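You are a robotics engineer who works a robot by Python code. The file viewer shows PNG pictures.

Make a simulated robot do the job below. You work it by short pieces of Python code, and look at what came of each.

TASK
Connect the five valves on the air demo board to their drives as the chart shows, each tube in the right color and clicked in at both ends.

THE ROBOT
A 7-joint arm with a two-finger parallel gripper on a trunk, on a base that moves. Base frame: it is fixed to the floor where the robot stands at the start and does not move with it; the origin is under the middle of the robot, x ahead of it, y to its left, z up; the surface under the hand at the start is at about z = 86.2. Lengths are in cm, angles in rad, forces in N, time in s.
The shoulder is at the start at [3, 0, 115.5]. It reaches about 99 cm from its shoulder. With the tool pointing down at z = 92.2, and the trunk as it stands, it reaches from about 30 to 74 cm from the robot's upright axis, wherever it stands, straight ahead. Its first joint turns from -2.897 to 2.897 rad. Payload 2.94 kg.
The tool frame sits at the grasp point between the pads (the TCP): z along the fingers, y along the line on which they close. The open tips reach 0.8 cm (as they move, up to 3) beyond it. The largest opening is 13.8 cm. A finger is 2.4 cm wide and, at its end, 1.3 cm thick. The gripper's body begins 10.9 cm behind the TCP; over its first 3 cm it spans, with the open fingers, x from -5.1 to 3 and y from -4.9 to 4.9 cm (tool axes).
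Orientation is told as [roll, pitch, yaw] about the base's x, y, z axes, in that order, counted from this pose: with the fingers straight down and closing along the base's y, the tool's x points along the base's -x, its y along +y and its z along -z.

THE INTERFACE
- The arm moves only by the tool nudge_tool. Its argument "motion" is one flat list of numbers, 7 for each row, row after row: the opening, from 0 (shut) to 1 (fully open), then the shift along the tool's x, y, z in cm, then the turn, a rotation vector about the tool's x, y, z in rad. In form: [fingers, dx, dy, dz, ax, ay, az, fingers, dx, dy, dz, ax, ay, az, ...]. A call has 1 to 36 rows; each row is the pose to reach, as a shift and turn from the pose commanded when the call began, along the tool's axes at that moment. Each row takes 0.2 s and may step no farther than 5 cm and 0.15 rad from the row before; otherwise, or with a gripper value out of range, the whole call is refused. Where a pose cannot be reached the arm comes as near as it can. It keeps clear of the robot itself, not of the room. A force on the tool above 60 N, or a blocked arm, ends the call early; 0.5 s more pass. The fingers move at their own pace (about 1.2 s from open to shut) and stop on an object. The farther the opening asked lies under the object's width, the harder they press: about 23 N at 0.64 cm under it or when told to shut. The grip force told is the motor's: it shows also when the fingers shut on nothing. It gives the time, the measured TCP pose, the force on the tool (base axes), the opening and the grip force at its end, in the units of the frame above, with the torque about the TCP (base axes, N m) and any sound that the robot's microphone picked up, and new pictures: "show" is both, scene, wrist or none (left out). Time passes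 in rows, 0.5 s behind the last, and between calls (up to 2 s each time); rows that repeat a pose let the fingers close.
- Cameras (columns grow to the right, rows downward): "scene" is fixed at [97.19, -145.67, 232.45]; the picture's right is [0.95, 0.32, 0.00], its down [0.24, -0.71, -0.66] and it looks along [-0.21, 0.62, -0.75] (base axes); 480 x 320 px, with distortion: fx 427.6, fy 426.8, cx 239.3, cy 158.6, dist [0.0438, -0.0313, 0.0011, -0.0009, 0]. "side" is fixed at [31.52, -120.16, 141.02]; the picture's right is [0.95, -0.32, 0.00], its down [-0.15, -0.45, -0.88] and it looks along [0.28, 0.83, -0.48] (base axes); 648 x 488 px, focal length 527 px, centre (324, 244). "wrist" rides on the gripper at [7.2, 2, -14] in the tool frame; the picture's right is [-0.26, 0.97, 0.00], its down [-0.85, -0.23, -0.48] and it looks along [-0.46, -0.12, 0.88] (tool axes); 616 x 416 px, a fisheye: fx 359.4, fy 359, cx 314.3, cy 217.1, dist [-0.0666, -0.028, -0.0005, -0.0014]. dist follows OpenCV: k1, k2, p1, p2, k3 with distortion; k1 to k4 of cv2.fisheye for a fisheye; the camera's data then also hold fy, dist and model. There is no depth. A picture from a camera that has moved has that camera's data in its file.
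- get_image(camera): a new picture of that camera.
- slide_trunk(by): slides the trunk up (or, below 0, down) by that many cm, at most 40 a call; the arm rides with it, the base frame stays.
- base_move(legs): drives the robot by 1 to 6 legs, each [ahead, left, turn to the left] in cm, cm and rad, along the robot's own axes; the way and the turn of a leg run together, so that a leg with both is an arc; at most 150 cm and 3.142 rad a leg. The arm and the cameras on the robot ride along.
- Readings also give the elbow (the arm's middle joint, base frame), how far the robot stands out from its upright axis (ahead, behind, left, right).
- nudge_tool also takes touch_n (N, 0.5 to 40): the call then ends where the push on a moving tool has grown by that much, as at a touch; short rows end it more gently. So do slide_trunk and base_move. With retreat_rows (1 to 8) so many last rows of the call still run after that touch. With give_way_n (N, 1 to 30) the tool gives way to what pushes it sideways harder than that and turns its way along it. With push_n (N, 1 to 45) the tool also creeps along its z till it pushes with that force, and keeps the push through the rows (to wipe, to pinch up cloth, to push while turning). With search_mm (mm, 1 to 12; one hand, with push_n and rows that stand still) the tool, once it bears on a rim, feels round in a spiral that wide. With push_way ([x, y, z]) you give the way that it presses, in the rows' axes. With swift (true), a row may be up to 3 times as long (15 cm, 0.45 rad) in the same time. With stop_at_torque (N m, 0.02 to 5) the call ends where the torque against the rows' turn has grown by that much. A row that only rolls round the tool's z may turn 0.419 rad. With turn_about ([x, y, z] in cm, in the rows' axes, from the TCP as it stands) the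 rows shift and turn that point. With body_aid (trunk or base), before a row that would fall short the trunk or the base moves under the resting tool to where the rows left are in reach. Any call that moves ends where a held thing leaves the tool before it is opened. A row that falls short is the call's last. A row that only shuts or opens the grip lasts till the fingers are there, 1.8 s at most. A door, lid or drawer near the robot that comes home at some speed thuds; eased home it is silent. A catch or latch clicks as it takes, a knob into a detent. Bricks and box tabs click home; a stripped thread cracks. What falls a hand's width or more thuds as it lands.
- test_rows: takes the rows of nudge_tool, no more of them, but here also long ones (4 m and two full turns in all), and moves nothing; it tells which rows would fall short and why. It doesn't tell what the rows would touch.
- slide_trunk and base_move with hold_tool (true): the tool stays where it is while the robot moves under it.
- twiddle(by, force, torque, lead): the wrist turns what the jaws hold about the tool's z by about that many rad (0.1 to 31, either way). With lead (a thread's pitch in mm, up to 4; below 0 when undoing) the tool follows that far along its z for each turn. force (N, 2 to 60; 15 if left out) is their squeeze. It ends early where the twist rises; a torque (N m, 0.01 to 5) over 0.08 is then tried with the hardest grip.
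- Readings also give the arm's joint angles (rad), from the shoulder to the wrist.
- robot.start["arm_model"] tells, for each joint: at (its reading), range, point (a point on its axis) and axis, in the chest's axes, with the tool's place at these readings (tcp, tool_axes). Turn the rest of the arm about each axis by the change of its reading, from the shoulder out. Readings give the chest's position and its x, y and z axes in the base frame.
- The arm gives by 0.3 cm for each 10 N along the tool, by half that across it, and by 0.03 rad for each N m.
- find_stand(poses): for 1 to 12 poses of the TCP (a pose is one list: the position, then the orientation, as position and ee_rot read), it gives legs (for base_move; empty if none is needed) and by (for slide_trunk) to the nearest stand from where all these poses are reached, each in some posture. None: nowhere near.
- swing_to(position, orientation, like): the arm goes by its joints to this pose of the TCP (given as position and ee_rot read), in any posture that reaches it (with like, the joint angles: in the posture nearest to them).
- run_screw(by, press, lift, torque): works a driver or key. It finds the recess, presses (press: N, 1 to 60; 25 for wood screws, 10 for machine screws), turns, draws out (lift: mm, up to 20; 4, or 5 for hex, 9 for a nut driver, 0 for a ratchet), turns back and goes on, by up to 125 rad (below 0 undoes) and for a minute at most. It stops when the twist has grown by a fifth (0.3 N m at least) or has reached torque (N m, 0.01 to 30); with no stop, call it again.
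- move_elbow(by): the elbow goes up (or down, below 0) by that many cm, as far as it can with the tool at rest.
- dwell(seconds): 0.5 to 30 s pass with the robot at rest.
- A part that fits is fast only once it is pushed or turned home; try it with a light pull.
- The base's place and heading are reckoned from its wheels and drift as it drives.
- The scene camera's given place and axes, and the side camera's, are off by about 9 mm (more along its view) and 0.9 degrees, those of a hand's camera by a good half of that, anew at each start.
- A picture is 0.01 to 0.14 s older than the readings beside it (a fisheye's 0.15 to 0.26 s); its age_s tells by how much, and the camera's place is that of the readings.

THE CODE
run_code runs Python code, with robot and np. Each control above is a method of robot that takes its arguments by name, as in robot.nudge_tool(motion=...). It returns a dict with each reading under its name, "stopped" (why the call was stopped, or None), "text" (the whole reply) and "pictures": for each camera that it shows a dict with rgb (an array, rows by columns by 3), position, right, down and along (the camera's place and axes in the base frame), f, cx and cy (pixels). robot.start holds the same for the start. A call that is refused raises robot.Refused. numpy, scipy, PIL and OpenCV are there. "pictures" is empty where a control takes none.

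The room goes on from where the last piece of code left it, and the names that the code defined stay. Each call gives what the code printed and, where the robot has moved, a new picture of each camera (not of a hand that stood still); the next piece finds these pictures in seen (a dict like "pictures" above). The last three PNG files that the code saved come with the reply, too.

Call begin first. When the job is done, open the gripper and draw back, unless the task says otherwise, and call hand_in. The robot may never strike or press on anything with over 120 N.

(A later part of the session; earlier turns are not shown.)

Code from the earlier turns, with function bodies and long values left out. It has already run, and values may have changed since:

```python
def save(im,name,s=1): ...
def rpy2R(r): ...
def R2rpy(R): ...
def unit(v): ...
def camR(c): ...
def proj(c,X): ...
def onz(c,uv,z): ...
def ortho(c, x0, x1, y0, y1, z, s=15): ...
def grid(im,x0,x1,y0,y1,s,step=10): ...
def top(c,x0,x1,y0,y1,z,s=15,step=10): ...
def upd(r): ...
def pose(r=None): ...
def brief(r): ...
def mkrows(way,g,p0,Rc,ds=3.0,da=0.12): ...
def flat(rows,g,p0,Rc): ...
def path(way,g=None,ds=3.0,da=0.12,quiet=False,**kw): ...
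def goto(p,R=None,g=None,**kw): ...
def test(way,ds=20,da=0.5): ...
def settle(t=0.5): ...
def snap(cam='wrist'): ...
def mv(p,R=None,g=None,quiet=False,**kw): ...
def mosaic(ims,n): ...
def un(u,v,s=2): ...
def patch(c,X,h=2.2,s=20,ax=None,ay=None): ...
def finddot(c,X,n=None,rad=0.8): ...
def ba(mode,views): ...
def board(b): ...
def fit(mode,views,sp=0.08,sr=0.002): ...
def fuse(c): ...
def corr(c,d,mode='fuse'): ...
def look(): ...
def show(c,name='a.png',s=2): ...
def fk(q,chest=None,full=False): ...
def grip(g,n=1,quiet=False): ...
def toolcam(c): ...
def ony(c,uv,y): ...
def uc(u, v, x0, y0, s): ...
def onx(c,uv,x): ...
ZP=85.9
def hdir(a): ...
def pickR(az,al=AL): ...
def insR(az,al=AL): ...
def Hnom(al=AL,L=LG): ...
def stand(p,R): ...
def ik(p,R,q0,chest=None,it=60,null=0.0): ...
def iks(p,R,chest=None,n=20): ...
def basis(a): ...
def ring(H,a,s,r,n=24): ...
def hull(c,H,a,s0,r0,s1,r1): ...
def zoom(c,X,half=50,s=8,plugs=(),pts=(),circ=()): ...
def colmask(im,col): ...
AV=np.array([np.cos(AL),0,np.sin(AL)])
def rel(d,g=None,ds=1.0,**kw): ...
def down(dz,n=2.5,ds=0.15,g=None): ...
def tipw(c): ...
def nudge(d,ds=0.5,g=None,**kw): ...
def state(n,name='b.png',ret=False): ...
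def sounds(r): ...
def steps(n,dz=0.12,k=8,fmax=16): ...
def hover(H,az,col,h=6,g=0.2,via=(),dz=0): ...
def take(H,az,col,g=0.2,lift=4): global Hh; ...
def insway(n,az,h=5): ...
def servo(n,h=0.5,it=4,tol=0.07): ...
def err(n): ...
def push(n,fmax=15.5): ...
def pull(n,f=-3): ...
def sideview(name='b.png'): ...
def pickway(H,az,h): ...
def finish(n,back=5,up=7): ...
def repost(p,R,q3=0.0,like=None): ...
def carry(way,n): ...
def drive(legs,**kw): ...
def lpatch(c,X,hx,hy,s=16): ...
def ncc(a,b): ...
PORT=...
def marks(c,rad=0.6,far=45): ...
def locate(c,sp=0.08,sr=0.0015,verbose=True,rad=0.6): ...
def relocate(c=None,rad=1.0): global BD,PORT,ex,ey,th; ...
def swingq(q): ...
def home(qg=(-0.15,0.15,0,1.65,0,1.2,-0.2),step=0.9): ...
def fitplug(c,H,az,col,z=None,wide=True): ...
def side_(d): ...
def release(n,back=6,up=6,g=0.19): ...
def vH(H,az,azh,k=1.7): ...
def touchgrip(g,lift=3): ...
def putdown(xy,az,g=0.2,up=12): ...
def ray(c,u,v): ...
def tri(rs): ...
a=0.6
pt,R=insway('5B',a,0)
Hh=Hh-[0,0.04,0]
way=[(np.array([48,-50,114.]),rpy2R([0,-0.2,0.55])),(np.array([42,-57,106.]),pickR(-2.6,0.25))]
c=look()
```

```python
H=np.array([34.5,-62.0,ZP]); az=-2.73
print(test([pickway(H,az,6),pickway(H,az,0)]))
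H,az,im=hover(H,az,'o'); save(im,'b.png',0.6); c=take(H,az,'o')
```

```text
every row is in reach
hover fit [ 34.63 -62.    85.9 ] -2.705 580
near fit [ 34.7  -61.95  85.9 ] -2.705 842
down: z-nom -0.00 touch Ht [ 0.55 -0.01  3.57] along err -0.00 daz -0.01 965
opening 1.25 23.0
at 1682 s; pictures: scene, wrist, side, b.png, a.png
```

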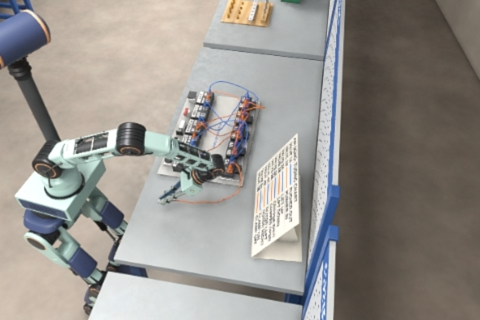

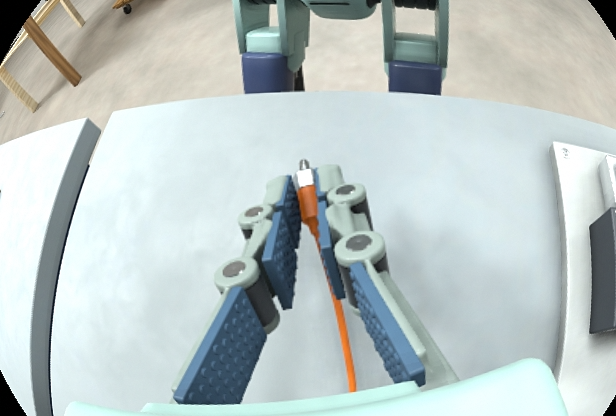

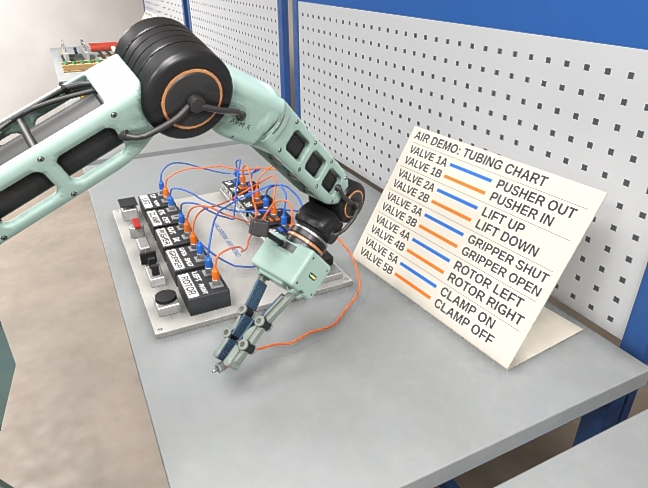

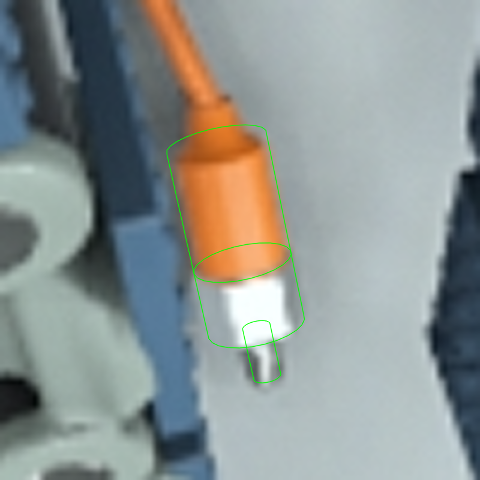

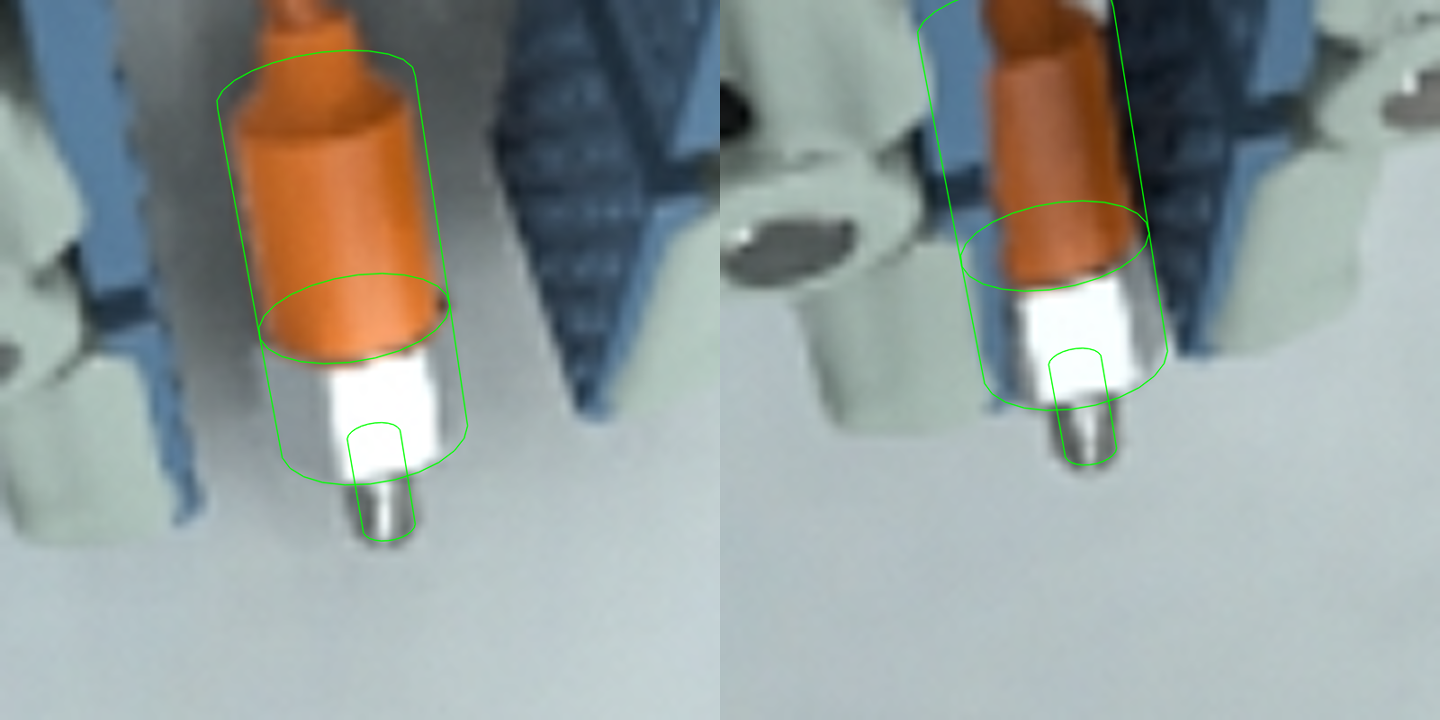

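```python
Hh=Hh+0.05*AV+[0,0.02,0]; a=0.12
way=[(np.array([38,-57,101.]),pickR(-2.8,0.5)),(np.array([40,-50,112.]),rpy2R([0,0,0.1])),(np.array([41,-38,117.]),rpy2R([0,-0.25,0]))]
print(test(way)); r=path(way,ds=2,da=0.1,touch_n=4); settle()
if not r['stopped']:
    drive([[-12,20,0],[-4,28,0]],hold_tool=True); c=relocate(rad=1.8)
    pt,R=insway('OFF',a,0); way=[(np.array([39,-26,115.]),rpy2R([0,-0.55,0])),(pt+[3,-6,16],R),(pt+[0.5,-1,10],R)]
    print(test(way+[(pt+[0,0,4],R),(pt+[0,0,-1],R)])); sideview()
```

```text
every row is in reach
t 1697.0 p [40.88, -38.17, 117.28] rot [0.007, -0.255, 0.003] F [-0.4, 0.8, -0.4] T [-0.02, -0.02, -0.01] open 1.25 ff 22.6 q [-0.36  0.26  0.52  1.58 -0.34  1.17  0.97] stop None
    ["joints allow a turn about the tool's z of: [2.094, -4.538]"]
t 1708.8 p [41.05, -39.55, 117.32] rot [0.007, -0.251, 0.001] F [0.7, 0.5, -0.1] T [0.02, 0.0, -0.01] open 1.25 ff 22.8 q [ 0.49  0.38  0.26  1.4  -0.03  1.13 -0.25] stop None
    ['mean force: [0.01, -0.28, -0.48]']
[-17.58, -24.93, 0.011] [60.5, 28.3, 28.3, 28.3]
relocate 5 shift [-0.005, 0.025, -0.002, -0.009] res 0.1 board [54.411, -14.195, 90.234, 0.121]
every row is in reach
at 1709 s; pictures: scene, wrist, side, b.png
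```

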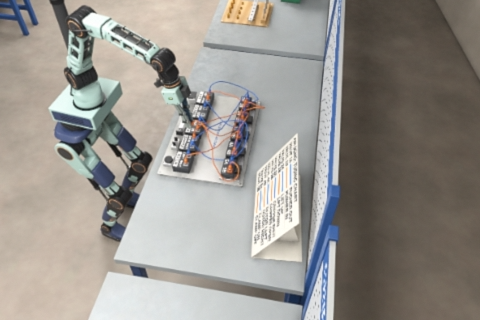

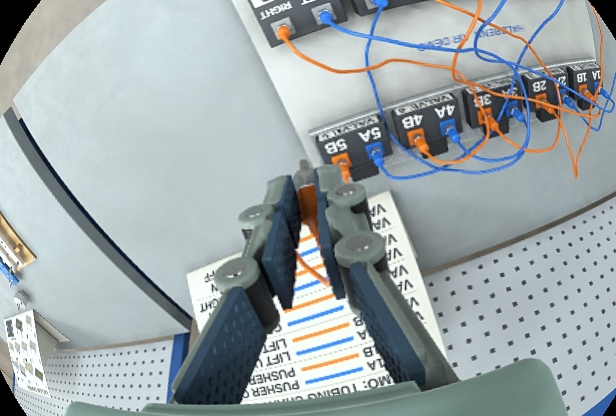

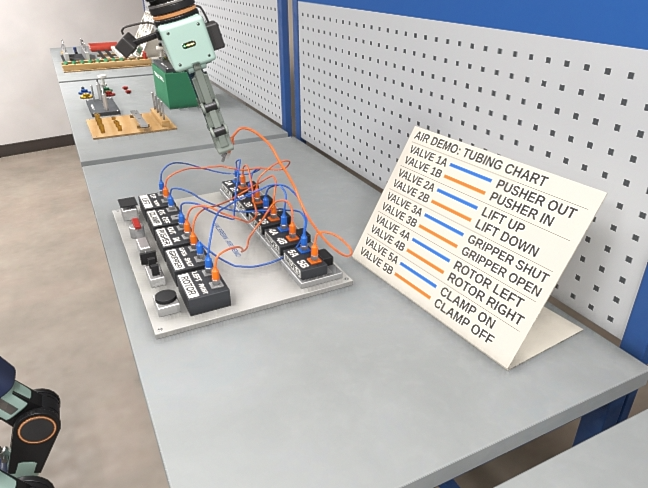

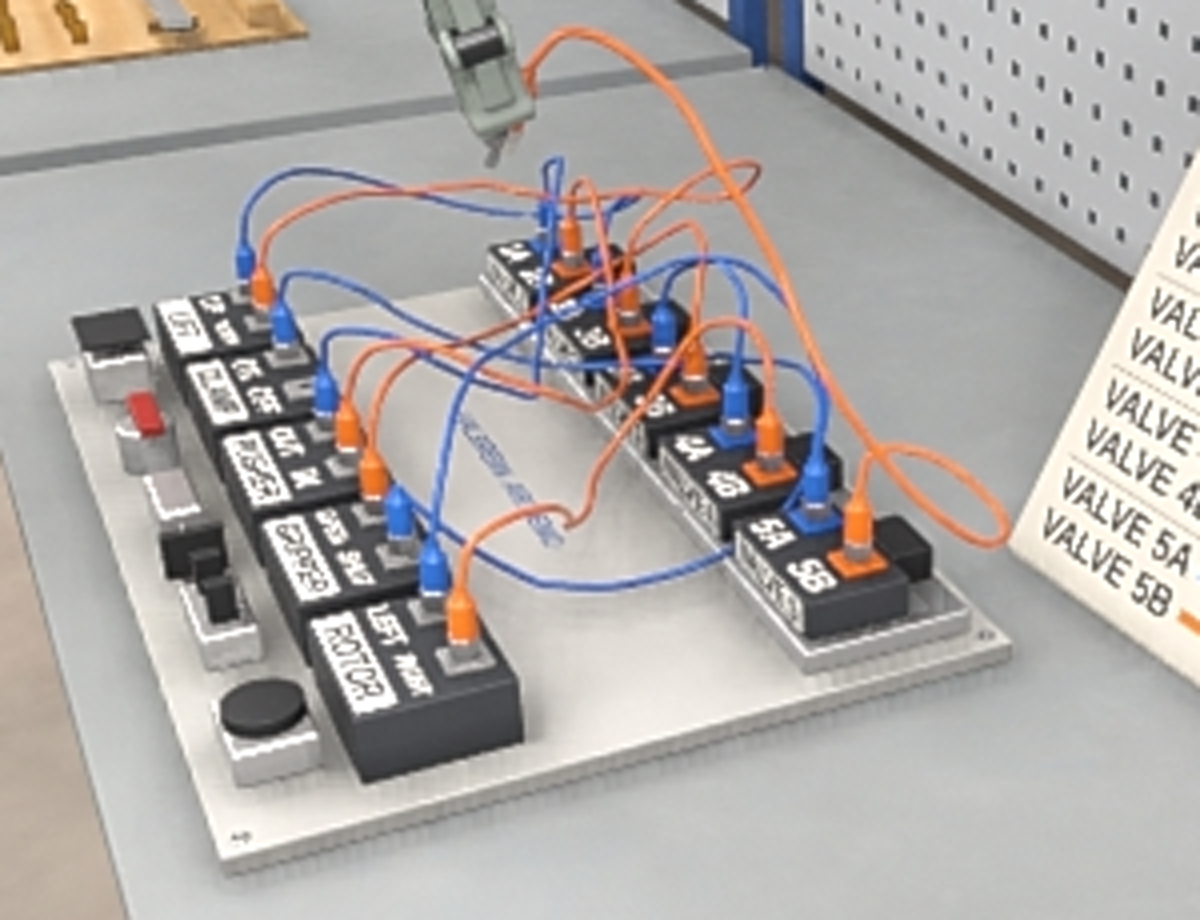

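```python
r=path(way[:2],ds=1.2,da=0.08,touch_n=3); settle(); sideview()
```

```text
t 1719.9 p [35.12, -14.58, 109.55] rot [0.0, -0.701, 0.118] F [-0.1, 0.7, -0.3] T [0.03, -0.01, -0.03] open 1.25 ff 22.7 q [ 0.12  0.04  0.36  2.25 -0.52  0.19  0.6 ] stop None
    ["joints allow a turn about the tool's z of: [2.443, -4.189]"]
at 1720 s; pictures: scene, wrist, side, b.png
```

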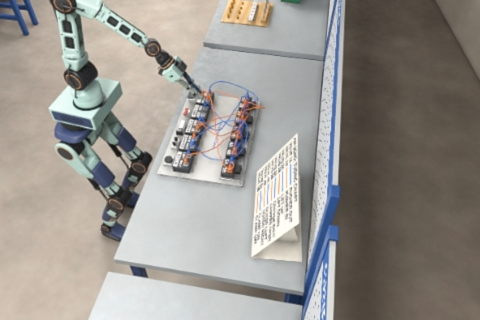

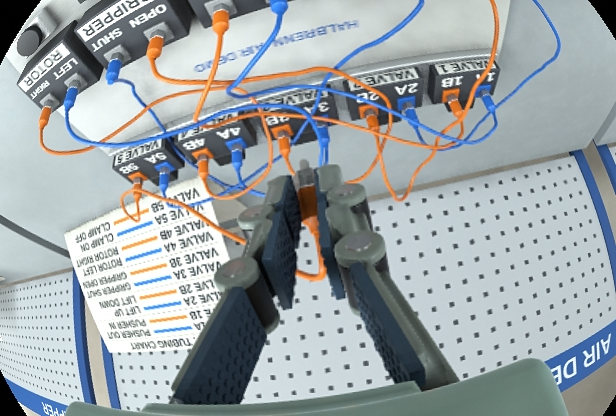

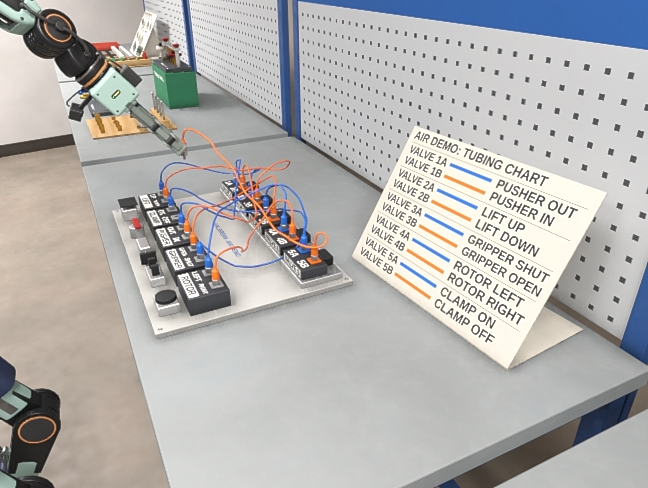

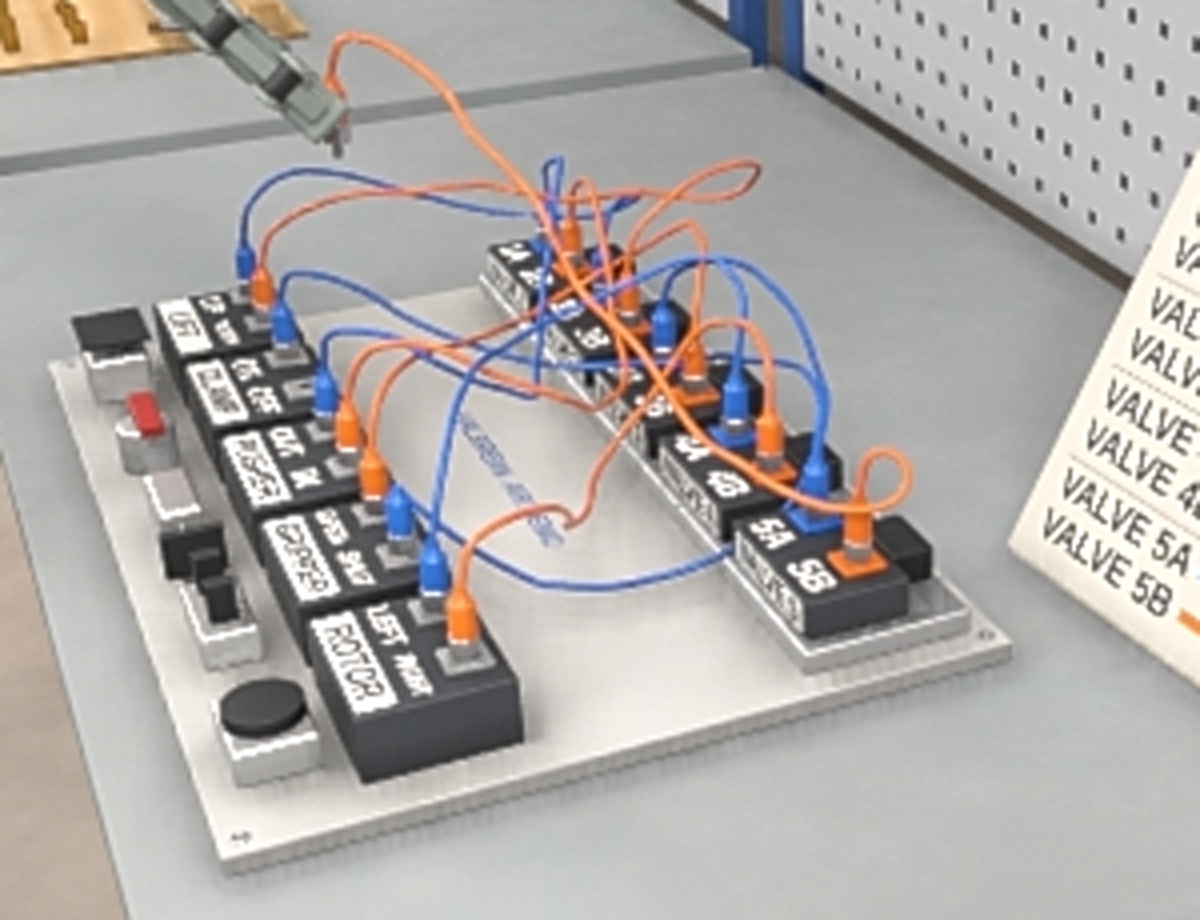

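```python
drive([[8,0,0]],hold_tool=True)
way=[(np.array([40,-22,118.]),rpy2R([0,-0.3,-0.1])),(np.array([45,-29,124.]),rpy2R([0,0,-0.8])),(np.array([46,-31,125.]),rpy2R([0,0,-2.2]))]
print(test(way)); r=path(way,ds=1.2,da=0.1,touch_n=3); settle(); sideview()
```

```text
t 1722.2 p [34.88, -14.62, 109.58] rot [0.0, -0.7, 0.12] F [0.1, -0.2, 0.0] T [-0.02, 0.0, 0.01] open 1.25 ff 23.3 q [ 0.11 -0.03  0.36  2.32 -0.47  0.18  0.58] stop None
    ['mean force: [0.24, -0.21, -0.47]']
[-15.29, -24.86, 0.012] [53.2, 28.3, 28.3, 28.3]
every row is in reach
t 1734.7 p [46.18, -30.93, 124.99] rot [-0.002, 0.004, -2.196] F [0.0, 0.2, -0.2] T [-0.05, 0.02, -0.02] open 1.25 ff 22.3 q [ 0.07  0.7  -0.13  0.63  0.09  1.82  2.06] stop None
    ["joints allow a turn about the tool's z of: [1.047, -5.236]"]
at 1735 s; pictures: scene, wrist, side, b.png
```

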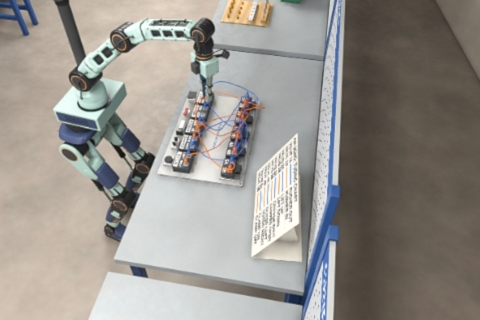

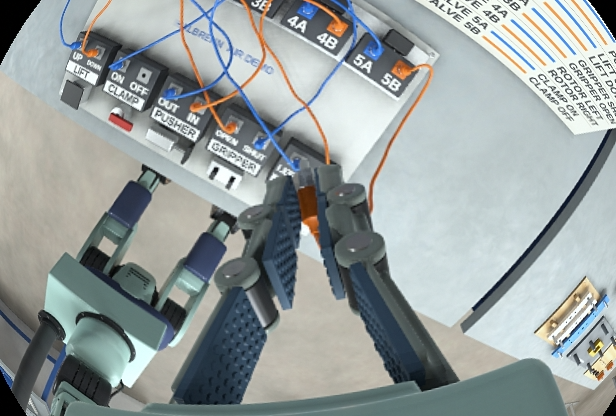

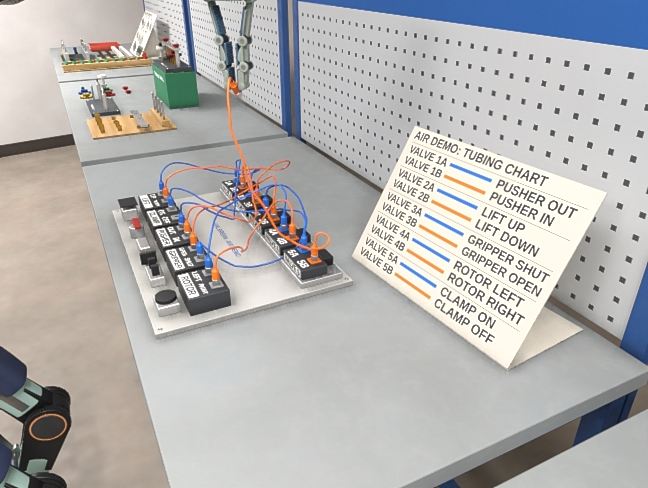

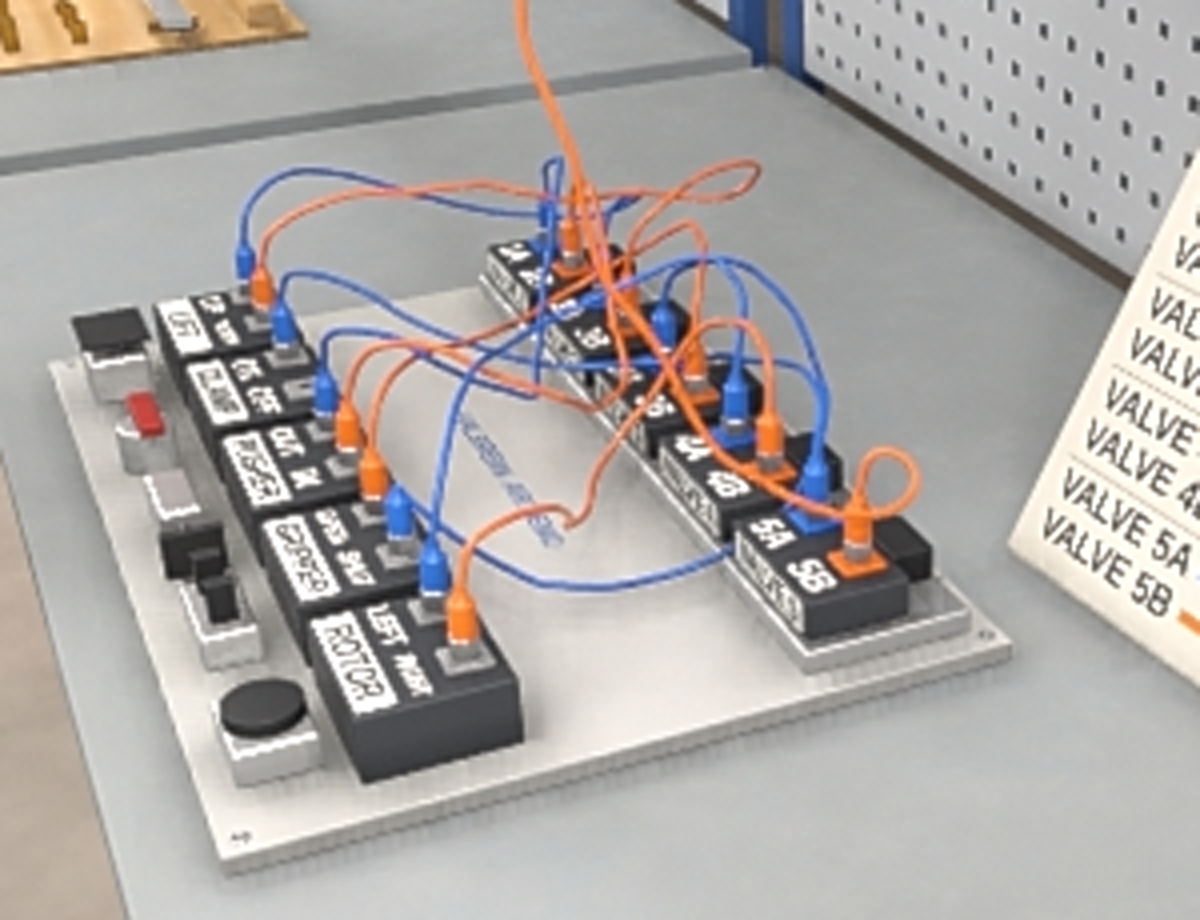

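```python
path([(np.array([45,-34,124.]),rpy2R([0,0,-0.8]))],ds=1.2,da=0.1,touch_n=3); settle()
drive([[14,-18,0]],hold_tool=True); c=relocate(rad=1.8); print(PORT['5B'])
way=[(np.array([43,-50,121.]),rpy2R([0,0,-0.4])),(np.array([50,-62,118.]),rpy2R([0,0,0.0])),(np.array([60,-64,118.]),rpy2R([0,-0.1,0.0]))]
print(test(way)); r=path(way,ds=1.2,da=0.1,touch_n=3); settle(); sideview()
```

```text
t 1738.5 p [44.89, -33.91, 124.02] rot [-0.003, 0.001, -0.81] F [0.0, -1.2, -0.6] T [0.0, 0.02, 0.0] open 1.25 ff 22.8 q [ 0.2   0.64  0.07  0.76 -0.04  1.75  0.67] stop None
    ["joints allow a turn about the tool's z of: [2.443, -3.84]"]
t 1744.7 p [45.03, -34.17, 123.95] rot [-0.005, 0.001, -0.817] F [0.7, 0.5, -0.7] T [0.0, -0.01, 0.02] open 1.25 ff 23.1 q [-0.05  0.15  0.16  1.48 -0.03  1.52  1.03] stop None
    ['mean force: [0.39, -0.3, -0.44]']
[-1.14, -42.42, 0.006] [51.6, 28.3, 28.3, 28.3]
relocate 4 shift [0.165, -0.126, -0.0, -0.004] res 0.1 board [54.576, -14.321, 90.234, 0.12]
[ 57.4  -37.7   90.23]
every row is in reach
t 1761.3 p [60.14, -64.14, 118.03] rot [0.002, -0.1, 0.001] F [-0.2, 0.6, -0.9] T [-0.04, 0.01, -0.03] open 1.25 ff 23.1 q [ 0.37  0.65 -0.01  0.9   0.05  1.5  -0.38] stop None
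    ["joints allow a turn about the tool's z of: [3.665, -2.793]"]
at 1762 s; pictures: scene, wrist, side, b.png
```

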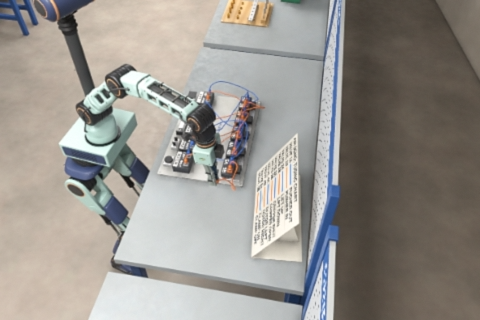

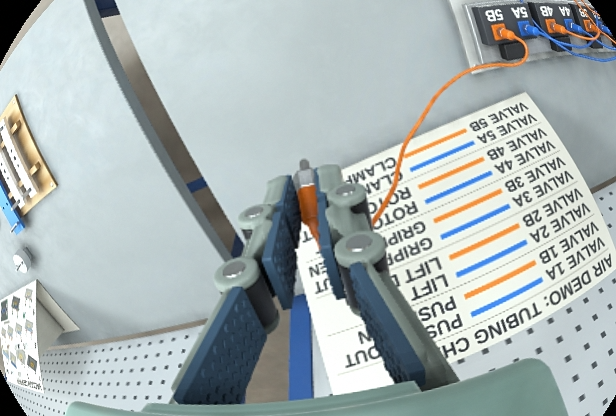

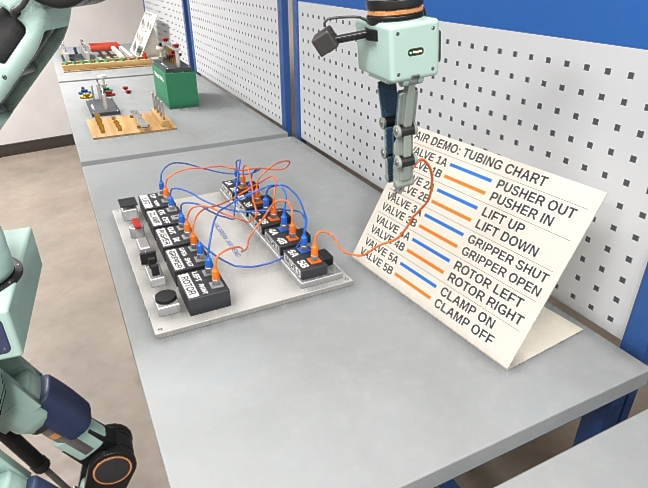

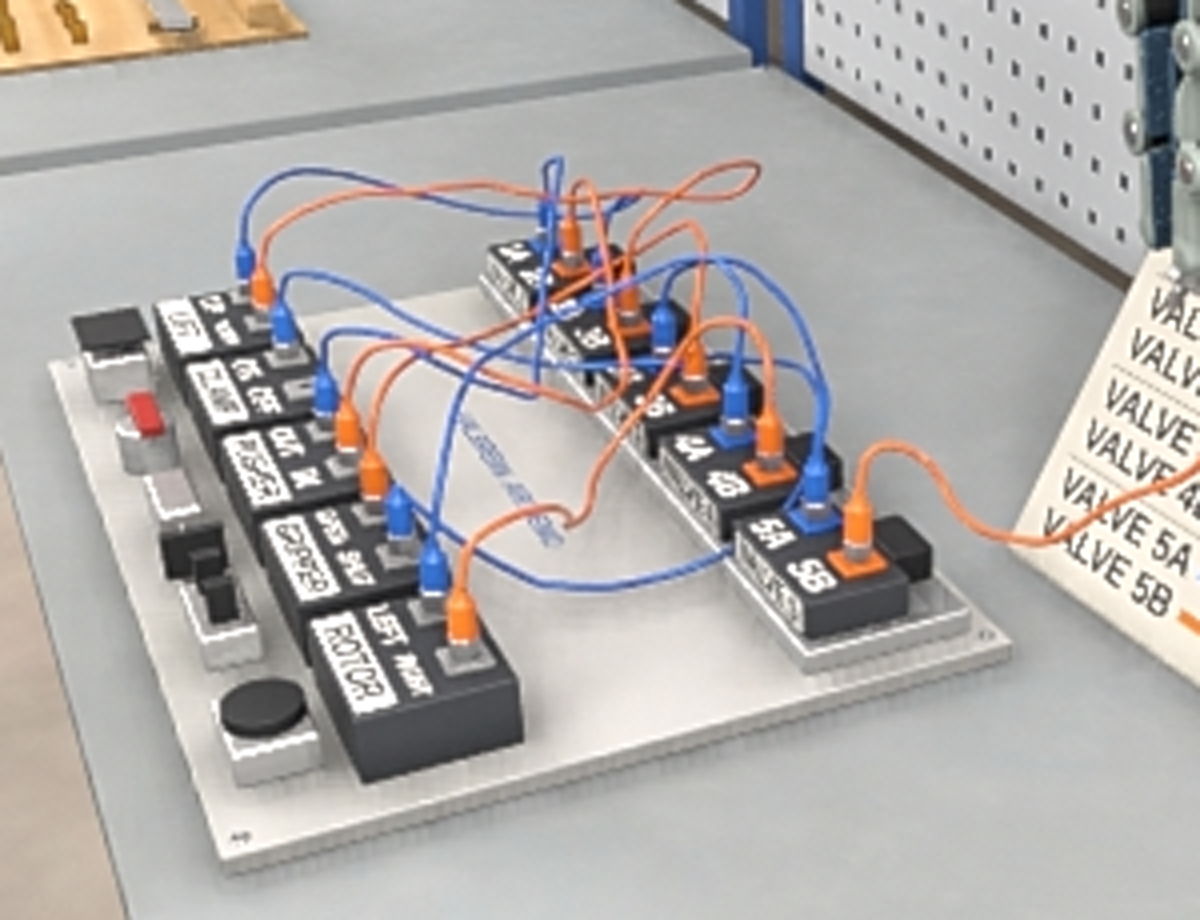

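```python
way=[(np.array([61,-56,126.]),rpy2R([0,-0.3,0.0])),(np.array([60,-44,131.]),rpy2R([0,-0.4,0.0])),(np.array([58,-34,132.]),rpy2R([0,-0.4,0.0]))]
print(test(way)); r=path(way,ds=1.0,da=0.1,touch_n=2.5); settle(); sideview()
```

```text
every row is in reach
t 1776.4 p [58.07, -33.97, 131.99] rot [0.003, -0.397, 0.0] F [-0.5, 0.8, -1.1] T [0.02, 0.01, 0.01] open 1.25 ff 22.9 q [-0.1   0.25  0.11  1.18 -0.11  1.32  0.22] stop None
    ["joints allow a turn about the tool's z of: [2.793, -3.316]"]
at 1777 s; pictures: scene, wrist, side, b.png
```

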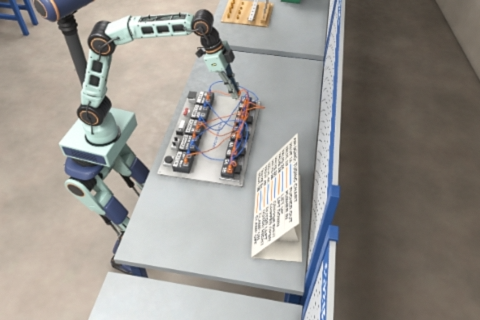

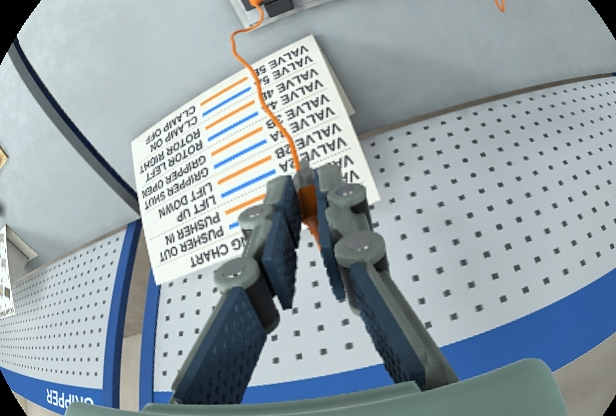

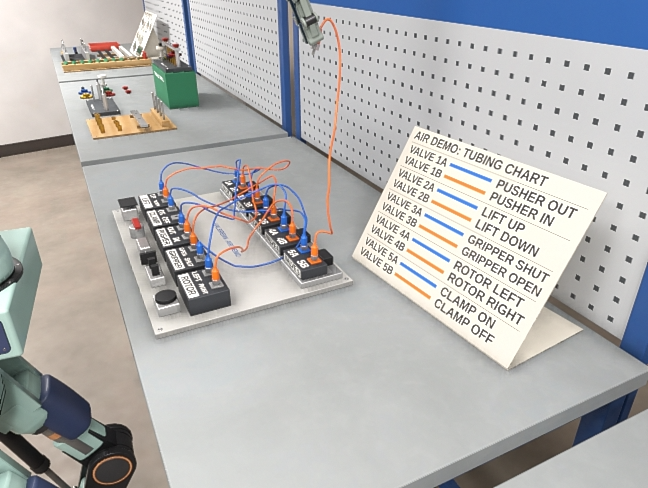

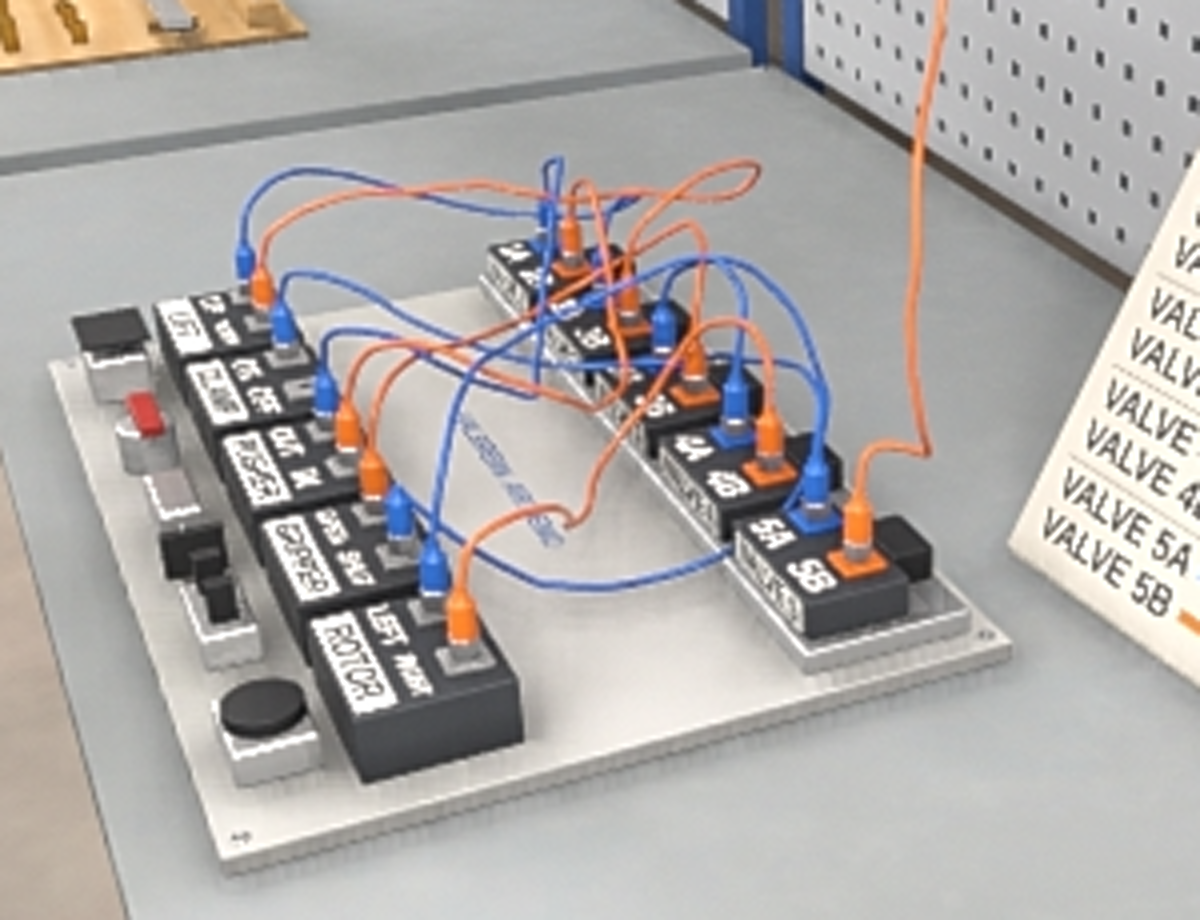

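```python
way=[(np.array([53,-24,132.5]),rpy2R([0,-0.25,-0.3])),(np.array([47,-17,128.5]),rpy2R([0,-0.1,-0.8])),(np.array([41,-13,123.]),rpy2R([0,0,-0.9]))]
for w in way: print(np.linalg.norm(w[0]-PORT['5B']-[0,0,4.1]))
print(test(way)); r=path(way,ds=1.0,da=0.1,touch_n=2.5); settle(); sideview()
```

```text
40.78908584044439
41.28047210601928
41.24261933187101
every row is in reach
t 1789.5 p [41.09, -13.17, 122.88] rot [-0.004, -0.005, -0.896] F [-0.1, 0.2, -0.7] T [-0.02, 0.01, -0.01] open 1.25 ff 22.7 q [-0.56  0.31  0.11  1.31 -0.04  1.53  1.57] stop None
    ["joints allow a turn about the tool's z of: [1.396, -5.236]"]
at 1790 s; pictures: scene, wrist, side, b.png
```

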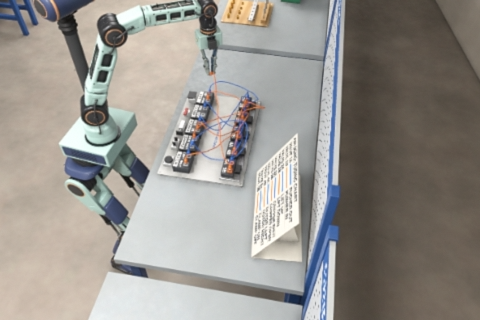

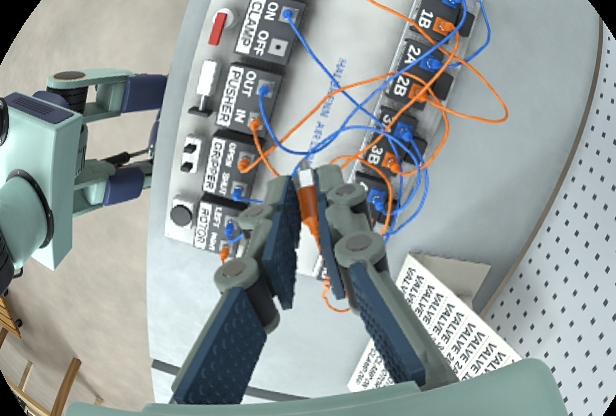

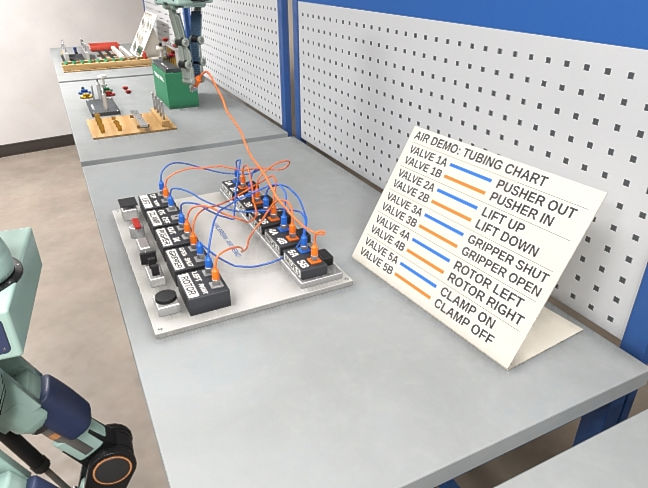

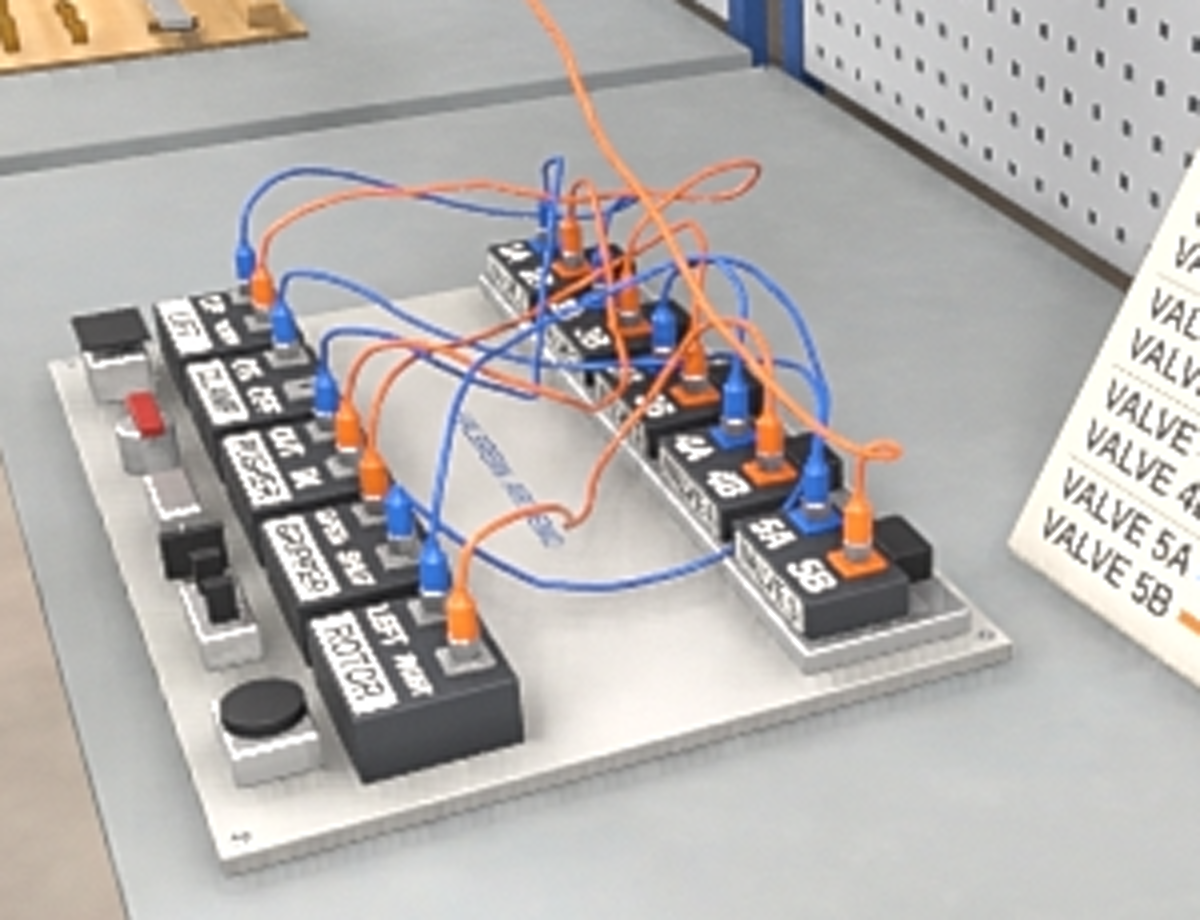

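```python
def crop_side(name=None,box=(280,190,360,280),k=7):
    c=robot.get_image(camera='side')['pictures']['side']; from PIL import Image
    im=Image.fromarray(c['rgb']).crop(box); im=im.resize((im.width*k,im.height*k),Image.BICUBIC)
    if name: im.save(name)
    return np.array(im)
ims=[]; R=rpy2R([0,0,-0.9])
for p in [(44,-19,130.),(44,-19,132.),(44,-19,134.)]:
    r=path([(np.array(p),R)],ds=0.7,touch_n=2,quiet=True); st=r['stopped']; r=upd(robot.dwell(seconds=1))
    print(p,round(np.linalg.norm(pose()[0]-PORT['5B']-[0,0,4.1]),1),st,r['text'][-200:]); ims.append(crop_side())
    if st: break
save(np.hstack(ims),'a.png')
```

```text
(44, -19, 130.0) 42.6 None .8, 8.6]
robot x, y, heading: [-1.13, -42.43, 0.006]
stands out: [50.8, 28.3, 32.9, 28.3]
chest position: [-1.05, -42.74, 114.71]
chest axes: [[1.0, 0.0032, 0.0], [-0.0032, 1.0, 0.0], [0.0, 0.0, 1.0]]
(44, -19, 132.0) 44.0 None .8, 8.6]
robot x, y, heading: [-1.13, -42.43, 0.006]
stands out: [50.7, 28.3, 32.7, 28.3]
chest position: [-1.05, -42.74, 114.71]
chest axes: [[1.0, 0.0032, 0.0], [-0.0032, 1.0, 0.0], [0.0, 0.0, 1.0]]
(44, -19, 134.0) 46.0 None ]
robot x, y, heading: [-1.13, -42.43, 0.006]
stands out: [50.7, 28.3, 32.7, 28.3]
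chest position: [-1.05, -42.74, 114.71]
chest axes: [[1.0, 0.0032, -0.0001], [-0.0032, 1.0, 0.0], [0.0001, 0.0, 1.0]]
at 1800 s; pictures: scene, wrist, side, a.png
```

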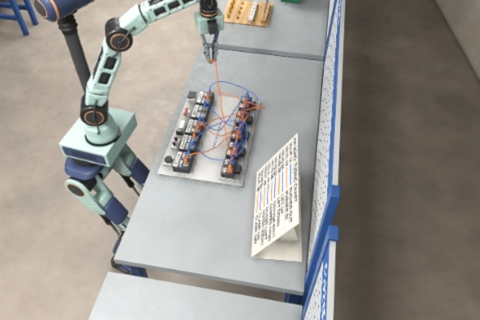

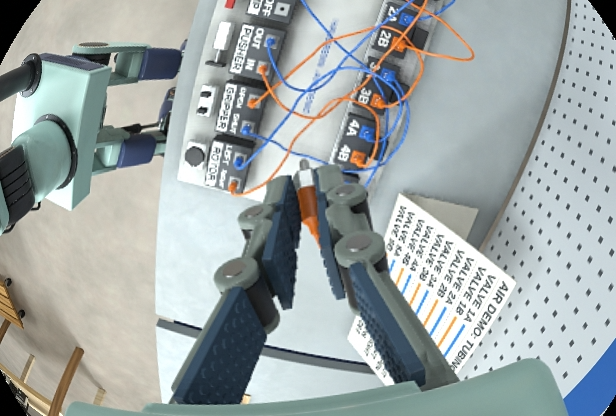

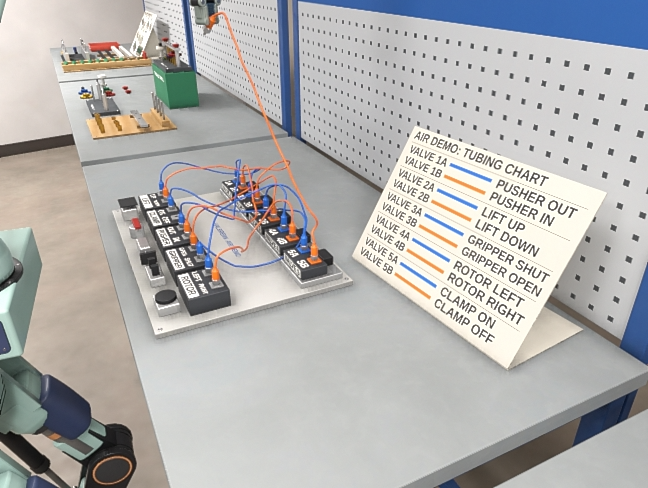

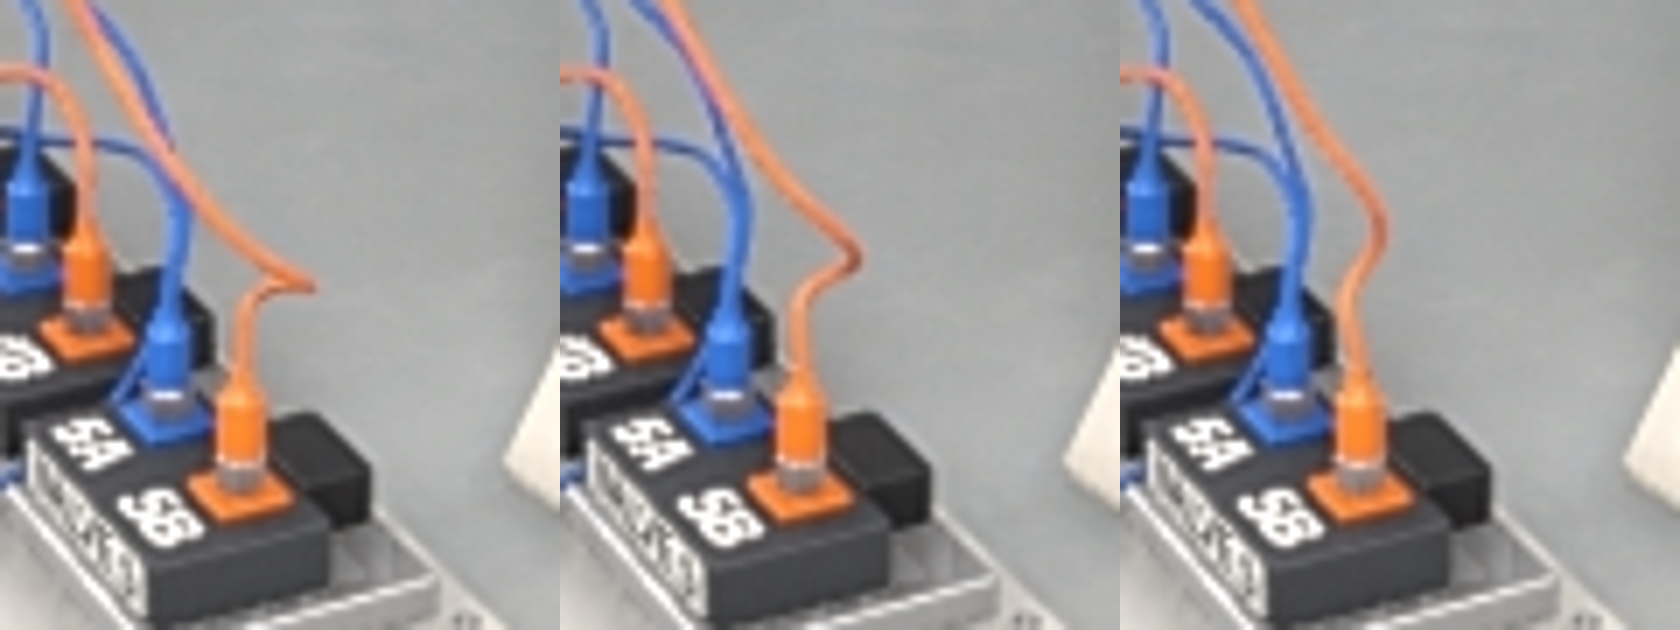

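```python
way=[(np.array([40,-14,128.]),rpy2R([0,0,-0.9])),(np.array([36,-10,120.]),rpy2R([0,0,-0.9]))]
for w in way: print(np.linalg.norm(w[0]-PORT['5B']-[0,0,4.1]))
print(test(way)); r=path(way,ds=1.0,da=0.1,touch_n=2.5); settle()
if not r['stopped']:
    drive([[-16,22,0]],hold_tool=True); c=relocate(rad=1.8)
    save(zoom(toolcam(c),Hnom(),plugs=[(Hh,AV)]),'a.png',0.7)
    a=0.1; pt,R=insway('OFF',a,0); way=[(pt+[2,-1,19],rpy2R([0,-0.35,-0.4])),(pt+[0.5,-0.5,11],R),(pt+[0,0,4],R)]
    print(test(way+[(pt+[0,0,-1],R)])); sideview()
```

```text
44.69923092356704
43.40738460131029
every row is in reach
t 1807.8 p [35.99, -9.77, 119.96] rot [0.002, 0.005, -0.897] F [0.3, 0.7, -0.4] T [0.0, 0.03, 0.01] open 1.25 ff 23.0 q [-0.65  0.25  0.15  1.46 -0.03  1.42  1.69] stop None
    ["joints allow a turn about the tool's z of: [1.396, -4.887]"]
t 1814.8 p [35.42, -9.08, 119.88] rot [0.005, 0.005, -0.885] F [0.0, -0.4, -0.7] T [0.0, -0.01, 0.01] open 1.25 ff 22.9 q [-0.24  0.37 -0.04  1.3   0.02  1.48  1.1 ] stop None
    ['mean force: [0.31, -0.41, -0.48]']
[-17.78, -20.52, 0.013] [58.8, 28.3, 28.3, 28.3]
relocate 9 shift [-0.255, 0.33, -0.001, -0.021] res 0.1 board [54.321, -13.991, 90.234, 0.119]
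every row is in reach
at 1815 s; pictures: scene, wrist, side, a.png, b.png
```

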